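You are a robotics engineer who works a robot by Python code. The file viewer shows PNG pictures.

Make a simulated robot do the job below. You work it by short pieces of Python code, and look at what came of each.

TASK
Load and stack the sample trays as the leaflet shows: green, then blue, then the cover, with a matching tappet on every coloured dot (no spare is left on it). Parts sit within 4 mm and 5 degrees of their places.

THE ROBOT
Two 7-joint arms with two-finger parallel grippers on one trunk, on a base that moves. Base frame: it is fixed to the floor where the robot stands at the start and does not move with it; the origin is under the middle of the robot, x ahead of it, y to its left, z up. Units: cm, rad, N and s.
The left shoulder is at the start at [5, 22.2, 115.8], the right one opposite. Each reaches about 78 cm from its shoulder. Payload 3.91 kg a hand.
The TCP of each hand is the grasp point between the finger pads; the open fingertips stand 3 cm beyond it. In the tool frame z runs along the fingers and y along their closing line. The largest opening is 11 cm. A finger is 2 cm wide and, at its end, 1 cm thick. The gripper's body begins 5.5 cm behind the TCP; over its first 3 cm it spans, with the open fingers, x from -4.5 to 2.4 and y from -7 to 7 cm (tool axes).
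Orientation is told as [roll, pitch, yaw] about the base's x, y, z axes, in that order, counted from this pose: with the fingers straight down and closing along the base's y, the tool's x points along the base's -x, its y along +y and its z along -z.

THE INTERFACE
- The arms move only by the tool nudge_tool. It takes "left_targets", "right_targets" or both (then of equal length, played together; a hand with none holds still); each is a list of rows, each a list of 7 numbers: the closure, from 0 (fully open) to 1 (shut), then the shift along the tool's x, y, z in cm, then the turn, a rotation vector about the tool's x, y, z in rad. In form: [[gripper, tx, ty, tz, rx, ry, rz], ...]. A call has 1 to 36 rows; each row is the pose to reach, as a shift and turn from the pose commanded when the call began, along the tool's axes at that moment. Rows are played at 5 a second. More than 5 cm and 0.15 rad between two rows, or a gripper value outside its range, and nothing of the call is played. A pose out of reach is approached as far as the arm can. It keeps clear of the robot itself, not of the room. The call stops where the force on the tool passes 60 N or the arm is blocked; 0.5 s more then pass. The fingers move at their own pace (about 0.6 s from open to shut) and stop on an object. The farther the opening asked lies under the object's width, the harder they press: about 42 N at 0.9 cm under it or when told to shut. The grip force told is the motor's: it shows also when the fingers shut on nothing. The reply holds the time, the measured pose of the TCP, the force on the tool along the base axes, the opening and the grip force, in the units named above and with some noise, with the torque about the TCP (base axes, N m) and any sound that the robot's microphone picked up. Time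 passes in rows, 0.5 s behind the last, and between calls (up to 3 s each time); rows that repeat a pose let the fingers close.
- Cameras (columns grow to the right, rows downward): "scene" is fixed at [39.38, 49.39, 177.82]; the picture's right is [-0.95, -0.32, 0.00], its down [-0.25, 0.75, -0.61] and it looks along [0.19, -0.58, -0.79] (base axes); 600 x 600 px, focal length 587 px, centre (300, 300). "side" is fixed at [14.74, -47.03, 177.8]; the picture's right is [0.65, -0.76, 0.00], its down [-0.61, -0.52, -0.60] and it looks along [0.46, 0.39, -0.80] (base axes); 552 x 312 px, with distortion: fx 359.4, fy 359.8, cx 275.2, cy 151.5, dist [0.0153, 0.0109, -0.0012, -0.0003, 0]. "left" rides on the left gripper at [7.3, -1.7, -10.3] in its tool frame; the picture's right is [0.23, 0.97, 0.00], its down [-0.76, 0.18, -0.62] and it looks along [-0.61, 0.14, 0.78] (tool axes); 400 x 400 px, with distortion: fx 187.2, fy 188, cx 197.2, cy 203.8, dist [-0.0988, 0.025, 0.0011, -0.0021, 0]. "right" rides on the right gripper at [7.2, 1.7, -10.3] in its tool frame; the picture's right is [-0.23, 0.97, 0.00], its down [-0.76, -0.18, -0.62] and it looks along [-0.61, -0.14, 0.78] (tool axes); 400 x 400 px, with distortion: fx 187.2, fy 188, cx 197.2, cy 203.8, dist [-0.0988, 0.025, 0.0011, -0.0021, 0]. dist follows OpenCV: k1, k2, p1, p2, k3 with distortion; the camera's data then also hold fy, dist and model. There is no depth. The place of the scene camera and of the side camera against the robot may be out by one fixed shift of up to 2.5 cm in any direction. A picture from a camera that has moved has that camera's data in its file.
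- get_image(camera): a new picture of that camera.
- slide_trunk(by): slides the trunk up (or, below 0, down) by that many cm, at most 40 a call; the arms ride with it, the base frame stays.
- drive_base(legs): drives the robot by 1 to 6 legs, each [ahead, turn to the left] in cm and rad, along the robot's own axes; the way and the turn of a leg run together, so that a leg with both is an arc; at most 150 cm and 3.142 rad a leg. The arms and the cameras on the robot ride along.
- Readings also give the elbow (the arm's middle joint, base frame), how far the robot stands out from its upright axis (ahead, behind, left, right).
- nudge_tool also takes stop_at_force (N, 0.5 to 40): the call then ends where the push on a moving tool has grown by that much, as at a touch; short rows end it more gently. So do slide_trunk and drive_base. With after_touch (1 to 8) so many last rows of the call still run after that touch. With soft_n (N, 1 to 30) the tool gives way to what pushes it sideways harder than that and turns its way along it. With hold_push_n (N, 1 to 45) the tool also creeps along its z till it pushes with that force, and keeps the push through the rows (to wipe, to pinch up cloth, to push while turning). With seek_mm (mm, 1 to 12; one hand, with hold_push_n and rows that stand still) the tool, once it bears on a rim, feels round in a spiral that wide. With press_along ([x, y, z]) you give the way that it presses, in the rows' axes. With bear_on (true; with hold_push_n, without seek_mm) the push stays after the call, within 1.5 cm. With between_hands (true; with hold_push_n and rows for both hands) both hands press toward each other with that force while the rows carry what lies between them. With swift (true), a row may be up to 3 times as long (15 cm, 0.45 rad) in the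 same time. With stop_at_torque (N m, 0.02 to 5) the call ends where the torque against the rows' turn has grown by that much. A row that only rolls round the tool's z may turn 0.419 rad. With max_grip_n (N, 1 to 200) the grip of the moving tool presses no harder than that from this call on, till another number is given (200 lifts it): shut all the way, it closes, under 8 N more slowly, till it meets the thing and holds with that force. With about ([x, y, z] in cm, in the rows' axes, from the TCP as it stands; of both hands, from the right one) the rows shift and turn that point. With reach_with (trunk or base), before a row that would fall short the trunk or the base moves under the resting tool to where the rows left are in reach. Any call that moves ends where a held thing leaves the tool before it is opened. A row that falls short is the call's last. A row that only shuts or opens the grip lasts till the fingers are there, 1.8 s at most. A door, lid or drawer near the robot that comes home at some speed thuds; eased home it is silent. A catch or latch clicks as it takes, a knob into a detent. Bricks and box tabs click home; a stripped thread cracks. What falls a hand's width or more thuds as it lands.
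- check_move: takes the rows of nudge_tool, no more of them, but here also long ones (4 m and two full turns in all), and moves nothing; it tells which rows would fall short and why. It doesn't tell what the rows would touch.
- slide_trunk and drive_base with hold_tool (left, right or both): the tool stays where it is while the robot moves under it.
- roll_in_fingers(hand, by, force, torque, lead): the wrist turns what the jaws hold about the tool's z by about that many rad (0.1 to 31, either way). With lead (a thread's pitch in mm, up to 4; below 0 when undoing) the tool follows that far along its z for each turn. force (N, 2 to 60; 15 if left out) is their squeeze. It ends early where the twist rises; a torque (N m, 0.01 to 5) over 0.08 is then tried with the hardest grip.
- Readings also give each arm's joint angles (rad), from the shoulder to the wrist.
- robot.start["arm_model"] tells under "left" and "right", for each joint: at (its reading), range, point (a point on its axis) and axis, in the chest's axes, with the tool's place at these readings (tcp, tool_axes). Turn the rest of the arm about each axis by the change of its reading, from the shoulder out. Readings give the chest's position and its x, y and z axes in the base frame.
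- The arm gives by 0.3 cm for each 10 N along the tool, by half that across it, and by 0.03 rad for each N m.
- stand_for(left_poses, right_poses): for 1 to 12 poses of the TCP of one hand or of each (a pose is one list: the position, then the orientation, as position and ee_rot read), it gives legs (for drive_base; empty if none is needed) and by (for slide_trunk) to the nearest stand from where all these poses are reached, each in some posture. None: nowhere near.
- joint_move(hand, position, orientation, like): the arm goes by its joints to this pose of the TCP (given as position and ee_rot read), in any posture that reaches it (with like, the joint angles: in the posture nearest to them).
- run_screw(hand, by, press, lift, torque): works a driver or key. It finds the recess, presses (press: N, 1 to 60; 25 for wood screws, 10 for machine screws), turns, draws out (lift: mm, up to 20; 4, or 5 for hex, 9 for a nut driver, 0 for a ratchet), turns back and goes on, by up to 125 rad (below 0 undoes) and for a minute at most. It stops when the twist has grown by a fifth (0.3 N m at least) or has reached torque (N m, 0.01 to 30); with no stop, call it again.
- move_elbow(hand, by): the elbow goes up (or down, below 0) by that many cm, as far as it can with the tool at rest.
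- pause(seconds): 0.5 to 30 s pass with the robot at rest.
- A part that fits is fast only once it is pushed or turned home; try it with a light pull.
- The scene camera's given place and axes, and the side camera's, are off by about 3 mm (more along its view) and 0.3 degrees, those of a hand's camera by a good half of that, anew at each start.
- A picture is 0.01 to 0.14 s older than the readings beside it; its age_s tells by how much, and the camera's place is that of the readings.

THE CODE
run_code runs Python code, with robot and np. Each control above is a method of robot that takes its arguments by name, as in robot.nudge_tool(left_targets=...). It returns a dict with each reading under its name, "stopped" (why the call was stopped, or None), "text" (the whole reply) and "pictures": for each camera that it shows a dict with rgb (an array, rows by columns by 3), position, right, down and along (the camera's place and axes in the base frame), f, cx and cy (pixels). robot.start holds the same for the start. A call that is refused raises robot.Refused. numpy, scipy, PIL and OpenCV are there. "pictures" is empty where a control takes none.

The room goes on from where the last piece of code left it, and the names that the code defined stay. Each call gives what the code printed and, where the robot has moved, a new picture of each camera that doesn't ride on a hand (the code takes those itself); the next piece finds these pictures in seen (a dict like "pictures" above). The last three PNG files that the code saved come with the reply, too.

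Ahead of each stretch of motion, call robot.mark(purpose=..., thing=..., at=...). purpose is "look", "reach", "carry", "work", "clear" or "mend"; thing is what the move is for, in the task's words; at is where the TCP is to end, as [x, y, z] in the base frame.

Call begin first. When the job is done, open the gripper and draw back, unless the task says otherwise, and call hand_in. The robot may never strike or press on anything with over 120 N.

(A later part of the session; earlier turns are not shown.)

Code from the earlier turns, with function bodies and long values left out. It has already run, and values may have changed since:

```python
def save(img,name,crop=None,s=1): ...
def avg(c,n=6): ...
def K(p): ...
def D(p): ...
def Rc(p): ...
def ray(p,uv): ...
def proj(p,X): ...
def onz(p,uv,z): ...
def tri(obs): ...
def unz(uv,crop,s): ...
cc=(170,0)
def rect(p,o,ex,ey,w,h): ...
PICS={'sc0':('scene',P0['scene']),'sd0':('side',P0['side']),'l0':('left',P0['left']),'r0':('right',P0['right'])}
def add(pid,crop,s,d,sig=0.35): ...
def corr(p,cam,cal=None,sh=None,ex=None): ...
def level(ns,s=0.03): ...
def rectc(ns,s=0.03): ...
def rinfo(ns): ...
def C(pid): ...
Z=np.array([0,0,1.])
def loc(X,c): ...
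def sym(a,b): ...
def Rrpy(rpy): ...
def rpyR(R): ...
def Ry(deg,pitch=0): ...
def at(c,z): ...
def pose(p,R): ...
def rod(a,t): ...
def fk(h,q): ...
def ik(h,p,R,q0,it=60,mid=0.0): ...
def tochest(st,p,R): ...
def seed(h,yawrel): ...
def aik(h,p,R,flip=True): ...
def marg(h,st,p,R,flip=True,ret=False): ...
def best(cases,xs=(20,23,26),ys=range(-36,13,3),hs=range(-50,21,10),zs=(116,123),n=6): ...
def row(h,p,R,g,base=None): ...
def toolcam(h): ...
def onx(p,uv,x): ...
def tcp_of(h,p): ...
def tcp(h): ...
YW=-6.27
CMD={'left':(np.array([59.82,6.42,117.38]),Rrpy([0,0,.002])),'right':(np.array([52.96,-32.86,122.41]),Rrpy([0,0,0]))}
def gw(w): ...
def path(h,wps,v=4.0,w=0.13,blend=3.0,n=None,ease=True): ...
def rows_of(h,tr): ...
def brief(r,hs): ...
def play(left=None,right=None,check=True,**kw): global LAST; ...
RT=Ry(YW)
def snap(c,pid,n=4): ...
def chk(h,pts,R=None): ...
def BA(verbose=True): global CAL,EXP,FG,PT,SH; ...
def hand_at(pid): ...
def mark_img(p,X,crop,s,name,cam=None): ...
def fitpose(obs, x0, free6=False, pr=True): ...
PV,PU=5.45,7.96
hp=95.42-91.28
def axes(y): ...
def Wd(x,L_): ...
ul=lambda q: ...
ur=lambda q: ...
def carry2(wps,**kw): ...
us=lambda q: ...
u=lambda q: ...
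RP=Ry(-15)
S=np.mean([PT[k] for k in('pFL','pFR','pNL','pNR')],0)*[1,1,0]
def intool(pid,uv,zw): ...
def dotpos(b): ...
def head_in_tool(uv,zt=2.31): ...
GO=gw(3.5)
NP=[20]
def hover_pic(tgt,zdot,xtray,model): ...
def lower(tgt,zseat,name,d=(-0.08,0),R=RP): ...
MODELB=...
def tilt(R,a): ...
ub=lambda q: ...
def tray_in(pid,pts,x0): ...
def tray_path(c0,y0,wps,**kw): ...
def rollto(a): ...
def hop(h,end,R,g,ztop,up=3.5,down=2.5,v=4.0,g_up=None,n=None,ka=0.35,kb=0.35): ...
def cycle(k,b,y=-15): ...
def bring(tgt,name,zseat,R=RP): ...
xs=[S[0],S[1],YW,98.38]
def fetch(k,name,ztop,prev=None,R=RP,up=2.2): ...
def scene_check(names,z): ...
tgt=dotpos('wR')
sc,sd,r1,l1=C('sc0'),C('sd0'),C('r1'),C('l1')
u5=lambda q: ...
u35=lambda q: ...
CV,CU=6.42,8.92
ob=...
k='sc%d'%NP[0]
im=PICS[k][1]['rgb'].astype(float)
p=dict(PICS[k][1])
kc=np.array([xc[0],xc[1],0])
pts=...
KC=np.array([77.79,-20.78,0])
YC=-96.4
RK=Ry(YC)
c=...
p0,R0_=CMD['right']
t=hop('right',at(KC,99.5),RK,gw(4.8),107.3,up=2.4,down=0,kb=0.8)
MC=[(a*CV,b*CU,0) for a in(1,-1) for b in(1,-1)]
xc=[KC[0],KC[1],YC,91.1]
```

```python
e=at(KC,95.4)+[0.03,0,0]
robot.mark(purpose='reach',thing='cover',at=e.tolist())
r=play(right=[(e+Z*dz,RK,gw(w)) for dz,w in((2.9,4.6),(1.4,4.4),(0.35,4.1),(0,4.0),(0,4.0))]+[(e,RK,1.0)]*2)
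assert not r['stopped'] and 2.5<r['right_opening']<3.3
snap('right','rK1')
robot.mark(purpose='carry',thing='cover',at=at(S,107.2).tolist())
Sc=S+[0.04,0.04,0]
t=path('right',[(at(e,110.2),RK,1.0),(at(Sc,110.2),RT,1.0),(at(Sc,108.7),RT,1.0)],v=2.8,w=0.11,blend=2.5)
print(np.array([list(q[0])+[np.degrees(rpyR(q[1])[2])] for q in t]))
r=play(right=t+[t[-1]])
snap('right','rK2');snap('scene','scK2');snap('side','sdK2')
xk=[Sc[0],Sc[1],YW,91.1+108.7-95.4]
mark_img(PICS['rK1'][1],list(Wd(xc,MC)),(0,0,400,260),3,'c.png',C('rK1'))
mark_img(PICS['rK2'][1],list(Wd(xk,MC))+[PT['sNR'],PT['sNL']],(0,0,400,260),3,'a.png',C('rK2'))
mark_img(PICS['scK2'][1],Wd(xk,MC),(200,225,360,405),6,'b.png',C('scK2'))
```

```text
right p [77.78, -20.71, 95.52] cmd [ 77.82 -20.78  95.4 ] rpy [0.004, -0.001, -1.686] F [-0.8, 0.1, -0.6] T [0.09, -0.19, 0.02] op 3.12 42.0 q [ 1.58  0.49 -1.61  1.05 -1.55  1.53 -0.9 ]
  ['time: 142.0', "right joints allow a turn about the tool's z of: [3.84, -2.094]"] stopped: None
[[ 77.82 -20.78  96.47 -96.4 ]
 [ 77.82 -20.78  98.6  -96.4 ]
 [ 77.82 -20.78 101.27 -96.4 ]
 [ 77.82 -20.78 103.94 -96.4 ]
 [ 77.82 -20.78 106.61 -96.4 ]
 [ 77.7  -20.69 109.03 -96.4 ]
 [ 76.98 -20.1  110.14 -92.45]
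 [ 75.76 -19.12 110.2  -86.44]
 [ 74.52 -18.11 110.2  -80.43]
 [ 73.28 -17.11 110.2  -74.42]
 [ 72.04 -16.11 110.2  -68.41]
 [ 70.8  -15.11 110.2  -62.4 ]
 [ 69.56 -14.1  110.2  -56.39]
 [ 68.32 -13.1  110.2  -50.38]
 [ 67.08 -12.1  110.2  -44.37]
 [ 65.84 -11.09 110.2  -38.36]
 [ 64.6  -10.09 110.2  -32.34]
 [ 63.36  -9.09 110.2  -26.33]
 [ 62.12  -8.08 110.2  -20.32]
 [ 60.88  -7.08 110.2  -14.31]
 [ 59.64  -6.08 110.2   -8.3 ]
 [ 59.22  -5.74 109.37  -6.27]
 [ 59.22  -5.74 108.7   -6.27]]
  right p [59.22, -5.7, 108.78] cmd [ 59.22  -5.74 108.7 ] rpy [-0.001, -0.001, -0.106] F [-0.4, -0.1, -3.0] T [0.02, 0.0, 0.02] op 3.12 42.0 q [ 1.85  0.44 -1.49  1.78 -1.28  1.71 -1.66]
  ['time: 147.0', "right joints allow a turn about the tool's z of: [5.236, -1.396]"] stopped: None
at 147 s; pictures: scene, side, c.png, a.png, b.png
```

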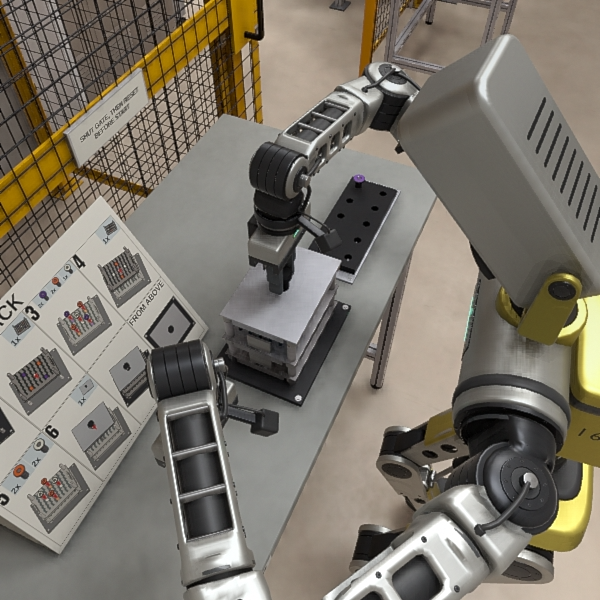

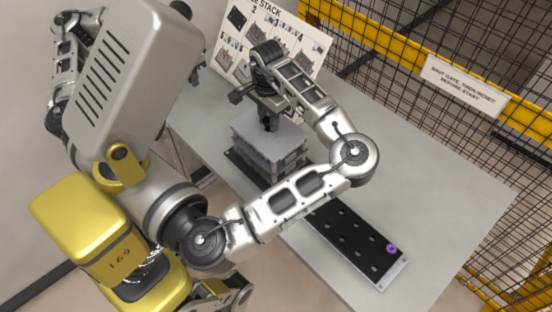

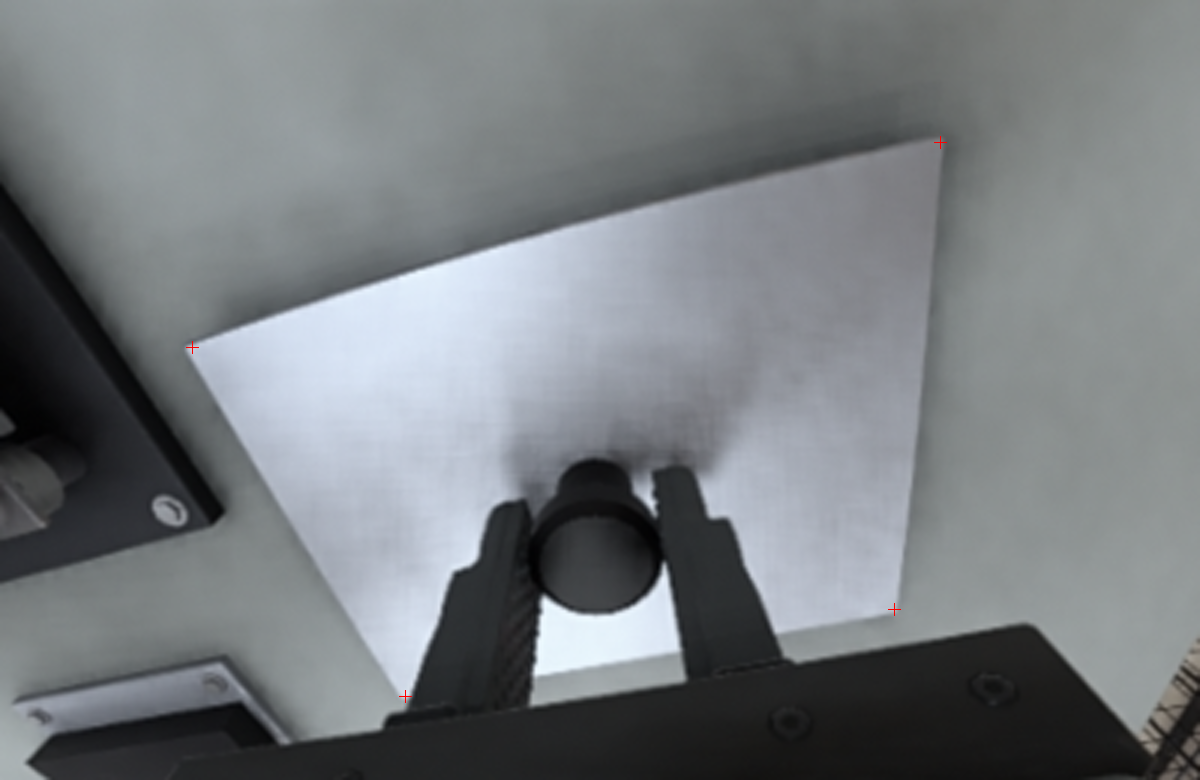

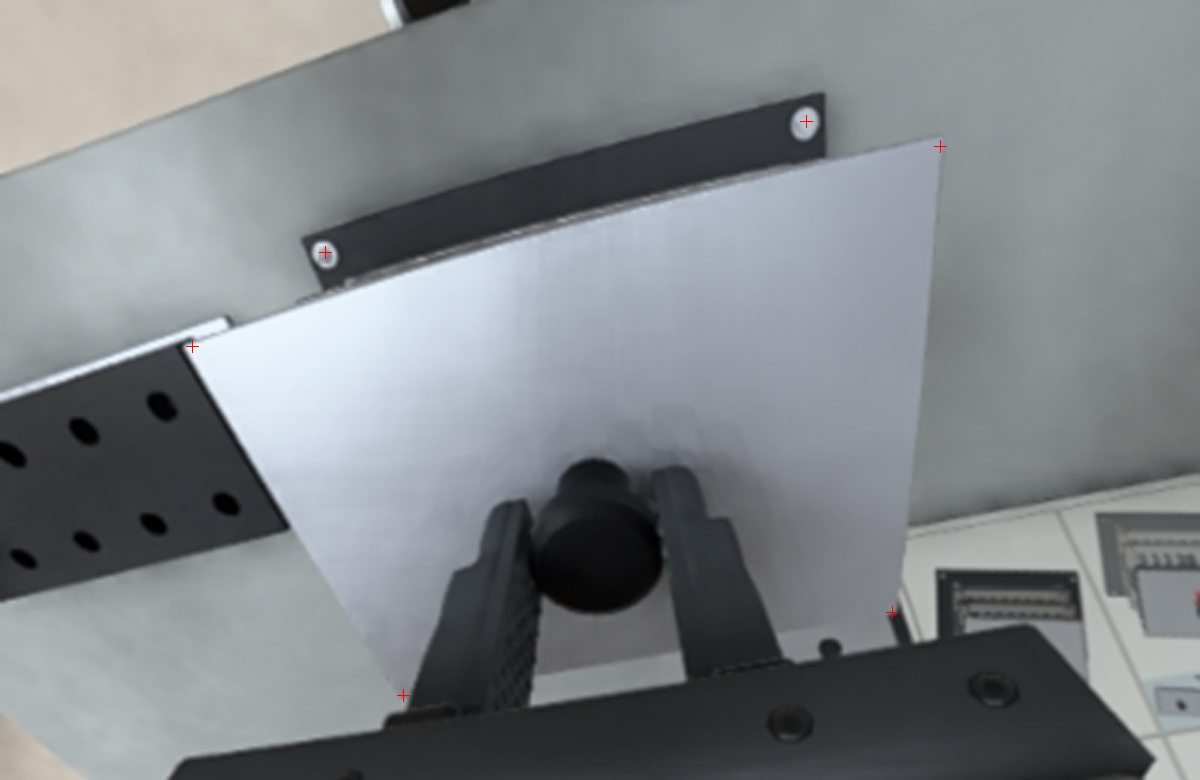

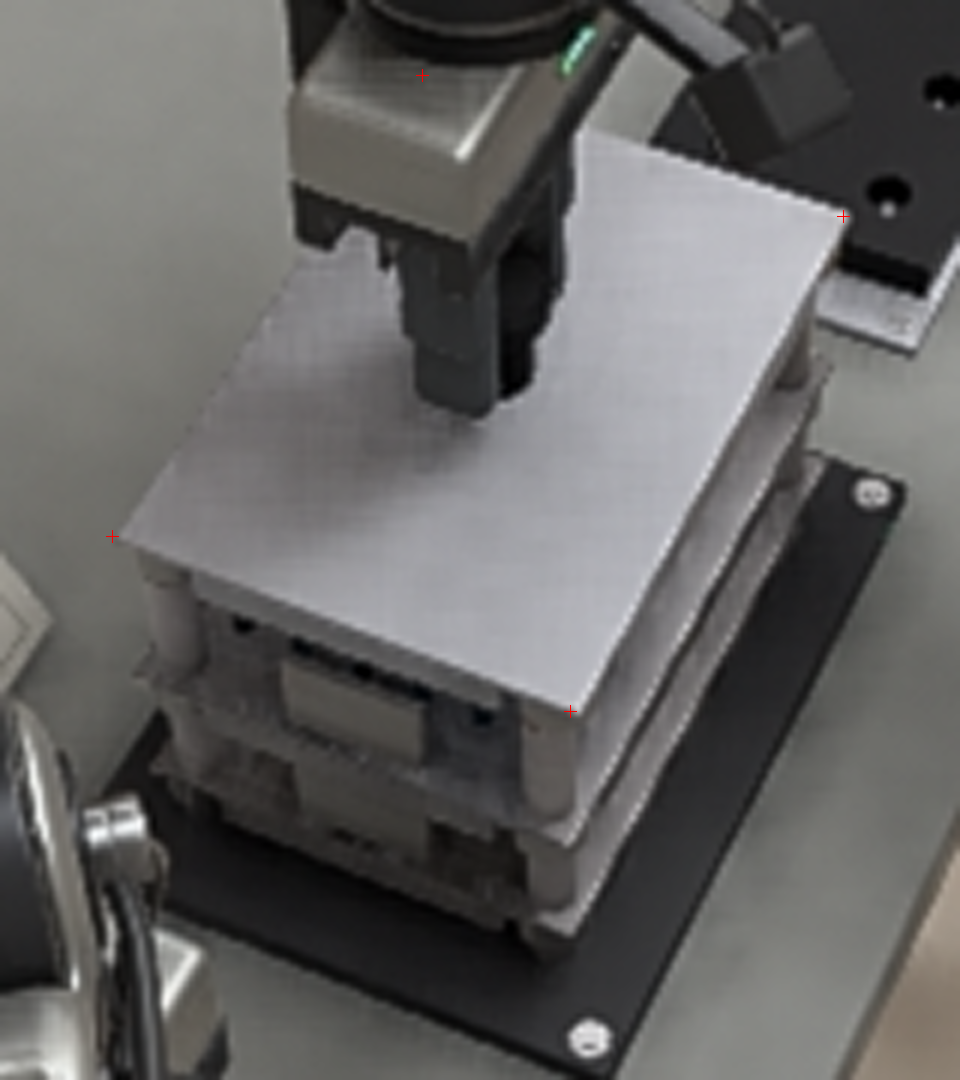

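```python
rk,sk=C('rK2'),C('scK2');u3=lambda q:unz(q,(0,0),3);u6=lambda q:unz(q,(200,225),6)
CV,CU=6.45,8.97
ob=[(rk,(-CV,-CU,0),u3((185,345))),(rk,(-CV,CU,0),u3((941,137))),(rk,(CV,CU,0),u3((898,613))),(sk,(CV,CU,0),u6((118,539))),(sk,(-CV,CU,0),u6((577,714))),(sk,(-CV,-CU,0),u6((849,213)))]
xk2=fitpose(ob,xk)
xbl=fitpose([(C('sc%d'%NP[0]),(a*PV,b*PU,hp),u6(q)) for (a,b),q in (((1,1),(170,564)),((-1,1),(549,708)),((-1,-1),(794,272)),((1,-1),(441,153)))],[S[0],S[1],YW],pr=False) if False else None
cb_=C('sc%d'%NP[0]);X=onz(cb_,[u6(q) for q in((170,564),(549,708),(794,272),(441,153))],102.56);print('blue posts centre',X.mean(0),np.degrees(np.arctan2(*((X[0]-X[3]+X[1]-X[2])[[1,0]])))-90)
d=np.clip(X.mean(0)[:2]-xk2[:2],-.2,.2);dy=float(np.clip(YW-xk2[2],-.6,.6));print(d,dy)
d=0.5*(d+np.array([0.12,0.0]))
eK=at(Sc,107)+[d[0],d[1],0];Rk=Ry(YW+dy*0.8)
r=play(right=[(at(eK,z),Rk,1.0) for z in(108.45,108.1,107.8,107.55,107.35,107.15,106.95,106.75)],stop_at_force=6)
snap('right','rK3');snap('scene','scK3');print(PICS['rK3'][1]['tcp'])
xk=[X.mean(0)[0],X.mean(0)[1],YW,91.1+107.2-95.4];MC=[(a*CV,b*CU,0) for a in(1,-1) for b in(1,-1)]
mark_img(PICS['scK3'][1],Wd(xk,MC),(200,225,360,405),6,'b.png',C('scK3'))
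```

```text
pose [ 59.14  -5.75  -5.96 104.47] res [[0.0, 0.2], [0.5, -0.3], [-0.9, -0.7], [-0.7, -0.3], [-0.1, -0.5], [-0.3, -0.1]]
blue posts centre [ 59.24  -5.75 102.56] -6.411518154442405
[0.1 0. ] -0.3098991333569652
  right p [59.23, -5.8, 107.28] cmd [ 59.23  -5.8  107.28] rpy [0.003, 0.003, -0.117] F [0.8, -0.8, -2.0] T [0.07, -0.01, -0.03] op 3.12 41.7 q [ 1.82  0.45 -1.5   1.8  -1.31  1.69 -1.65]
  ['time: 149.1', "right joints allow a turn about the tool's z of: [5.236, -1.396]", "stopped in row 8 (right hand): the force on the tool changed by as much as was asked; the commanded pose now lies on the row's line, as far along as the tool got"] stopped: stopped in row 8 (right hand): the force on the tool changed by as much as was asked; the commanded pose now lies on the row's line, as far along as the tool got
[ 59.23  -5.78 107.25]
at 149 s; pictures: scene, side, b.png
```

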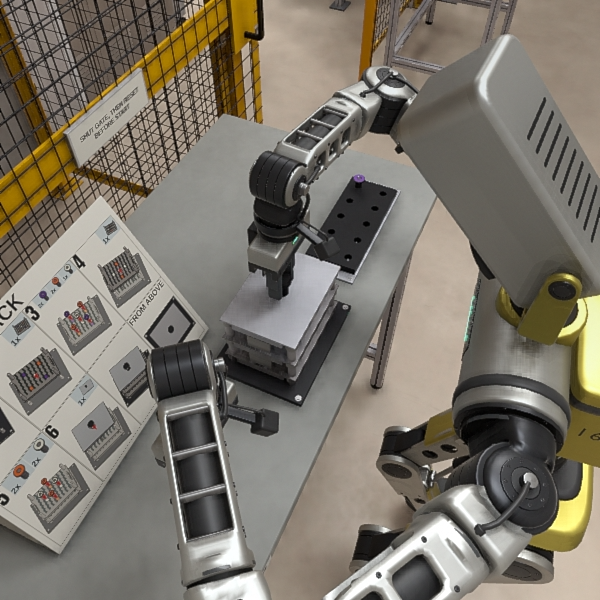

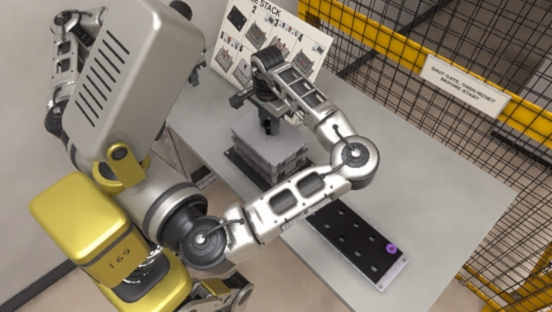

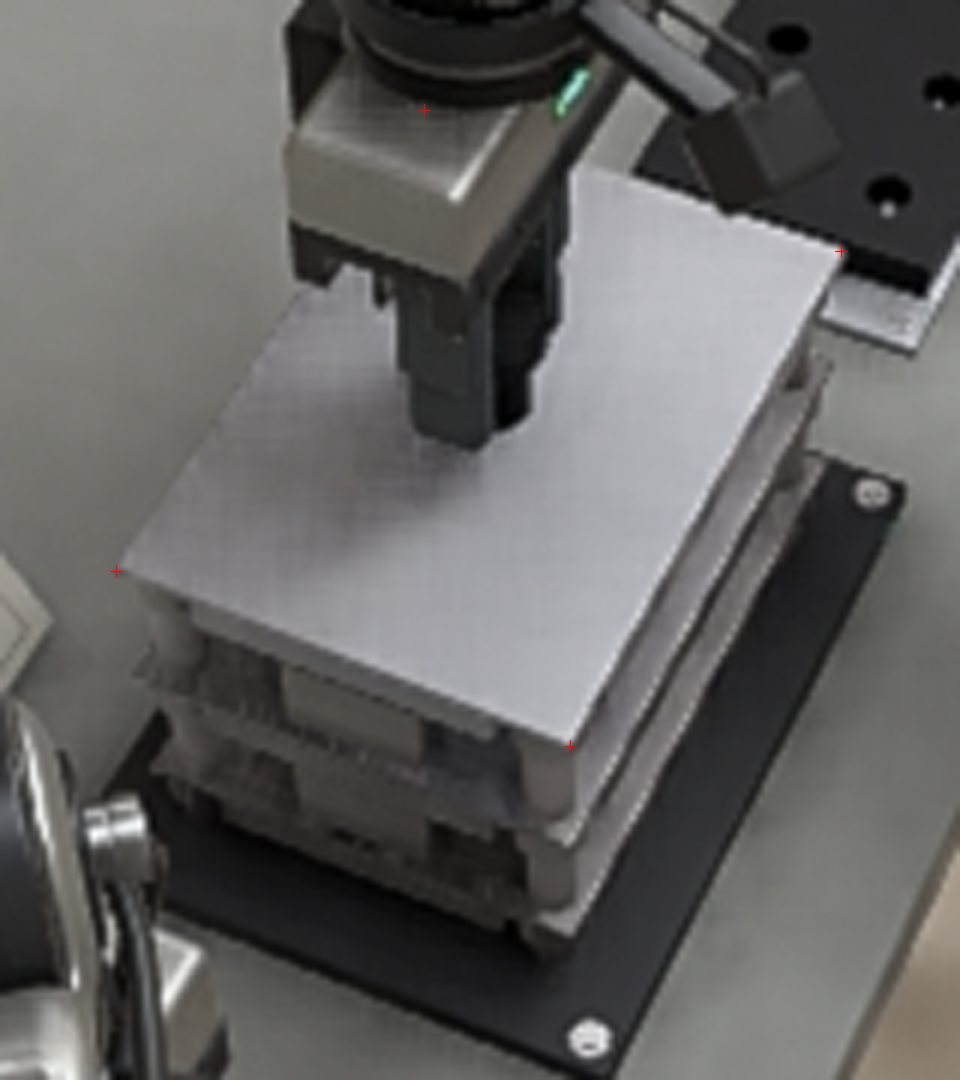

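```python
p0,R0_=CMD['right']
end=np.array([56,-27,115.])
robot.mark(purpose='clear',thing='cover',at=end.tolist())
play(right=[(p0,R0_,gw(5.0))],check=False)
tR=hop('right',end,RP,0.0,115,up=4.0,down=0,ka=1.0)
n=len(tR);tL=path('left',[([57,26,109],RT,0.0)],n=n)
play(left=tL,right=tR)
snap('scene','scF');snap('side','sdF');snap('right','rF');snap('left','lF')
mark_img(PICS['scF'][1],list(Wd(xk,MC))+[at(xk,94.68+11.82)],(200,225,360,405),6,'a.png',C('scF'))
mark_img(PICS['sdF'][1],list(Wd(xk,MC))+[at(xk,94.68+11.82)],(215,95,335,205),8,'b.png',C('sdF'))
save(PICS['rF'][1],'c.png',(100,0,400,240),4)
d=np.abs(PICS['scF'][1]['rgb'].astype(int)-PICS['scK3'][1]['rgb']).sum(2)
```

```text
right p [59.24, -5.81, 107.29] cmd [ 59.23  -5.8  107.28] rpy [0.003, 0.003, -0.117] F [0.3, 0.7, -0.1] T [0.0, 0.0, 0.03] op 4.99 0.0 q [ 1.82  0.45 -1.5   1.8  -1.31  1.69 -1.65]
  ['time: 149.7', "right joints allow a turn about the tool's z of: [5.236, -1.396]"] stopped: None
  left p [57.07, 25.99, 109.01] cmd [ 57.  26. 109.] rpy [-0.003, -0.004, -0.112] F [1.2, -0.5, 0.2] T [-0.02, 0.02, 0.01] op 10.98 0.1 q [ 1.9   1.09 -1.51  2.01 -1.28  1.82 -2.29]
  right p [56.08, -26.98, 114.94] cmd [ 56. -27. 115.] rpy [-0.001, -0.001, -0.259] F [0.0, -0.8, -0.4] T [0.01, 0.02, -0.02] op 11.01 0.0 q [ 2.07  1.08 -1.52  1.94 -1.15  1.93 -1.94]
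  ['time: 152.2', "left joints allow a turn about the tool's z of: [0.698, -5.411]", "right joints allow a turn about the tool's z of: [5.061, -1.047]"] stopped: None
at 152 s; pictures: scene, side, a.png, b.png, c.png
```

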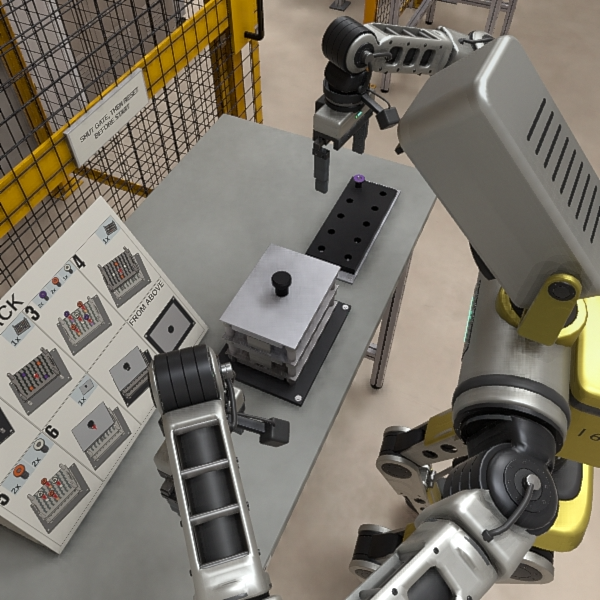

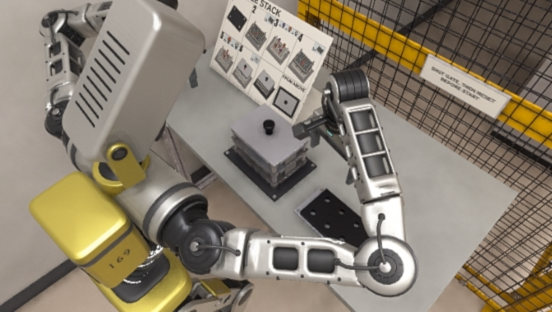

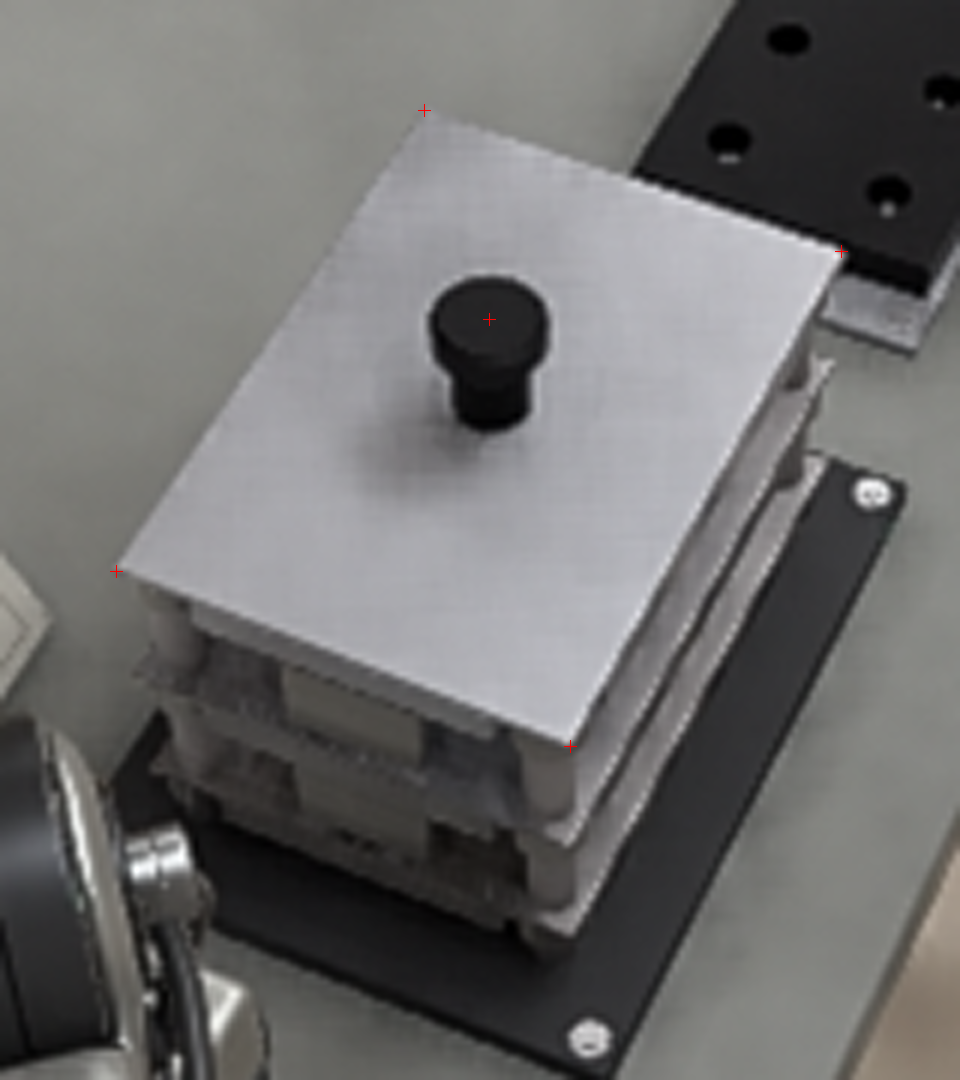

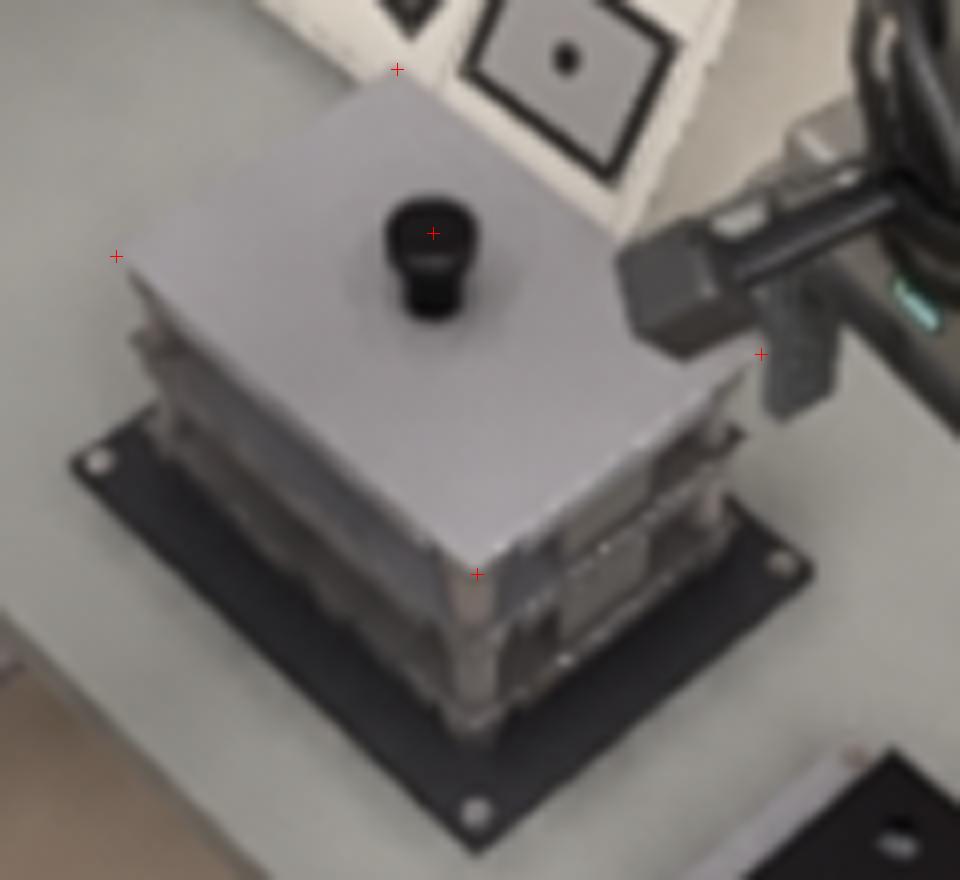

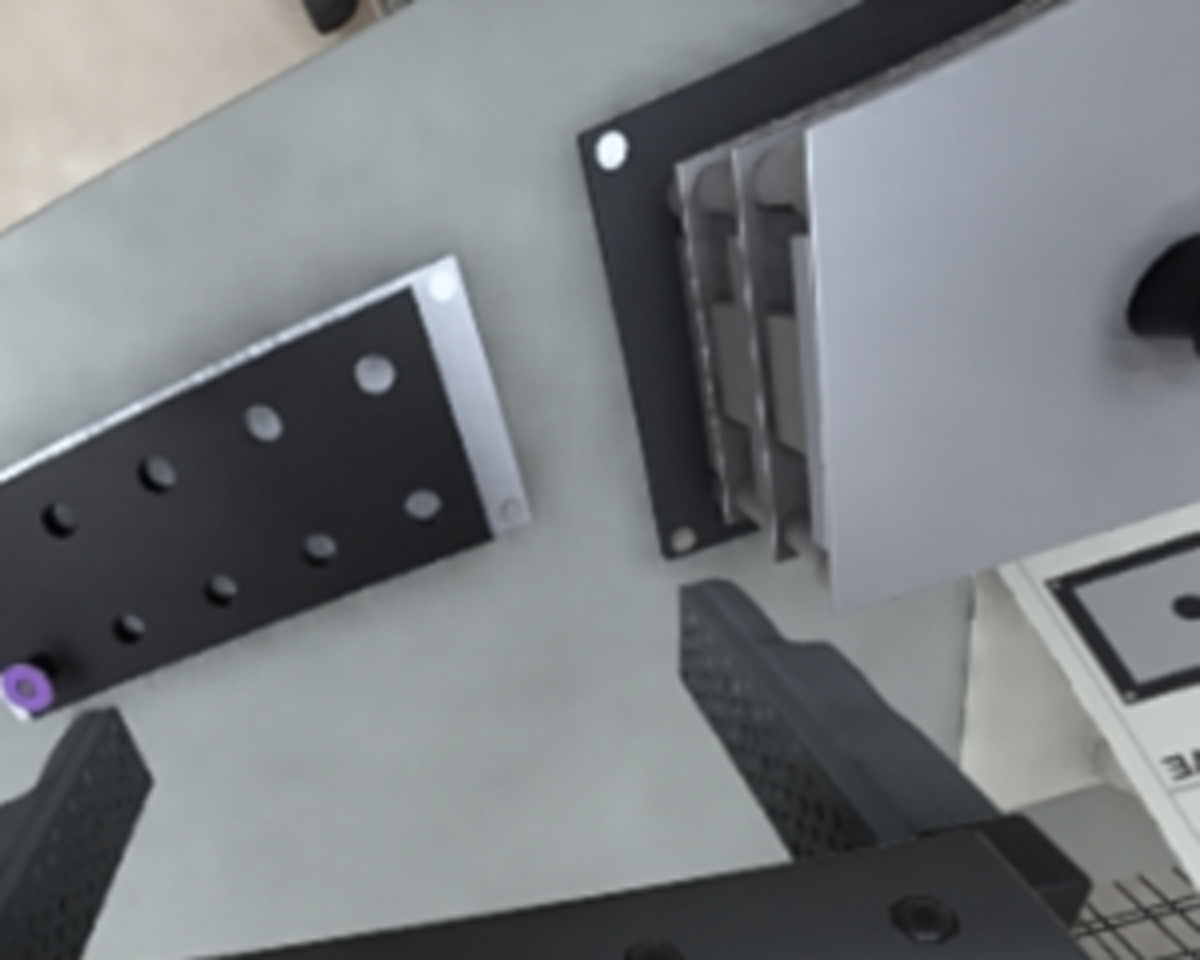

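Request:
hand_in()

```text
Handed in.
```

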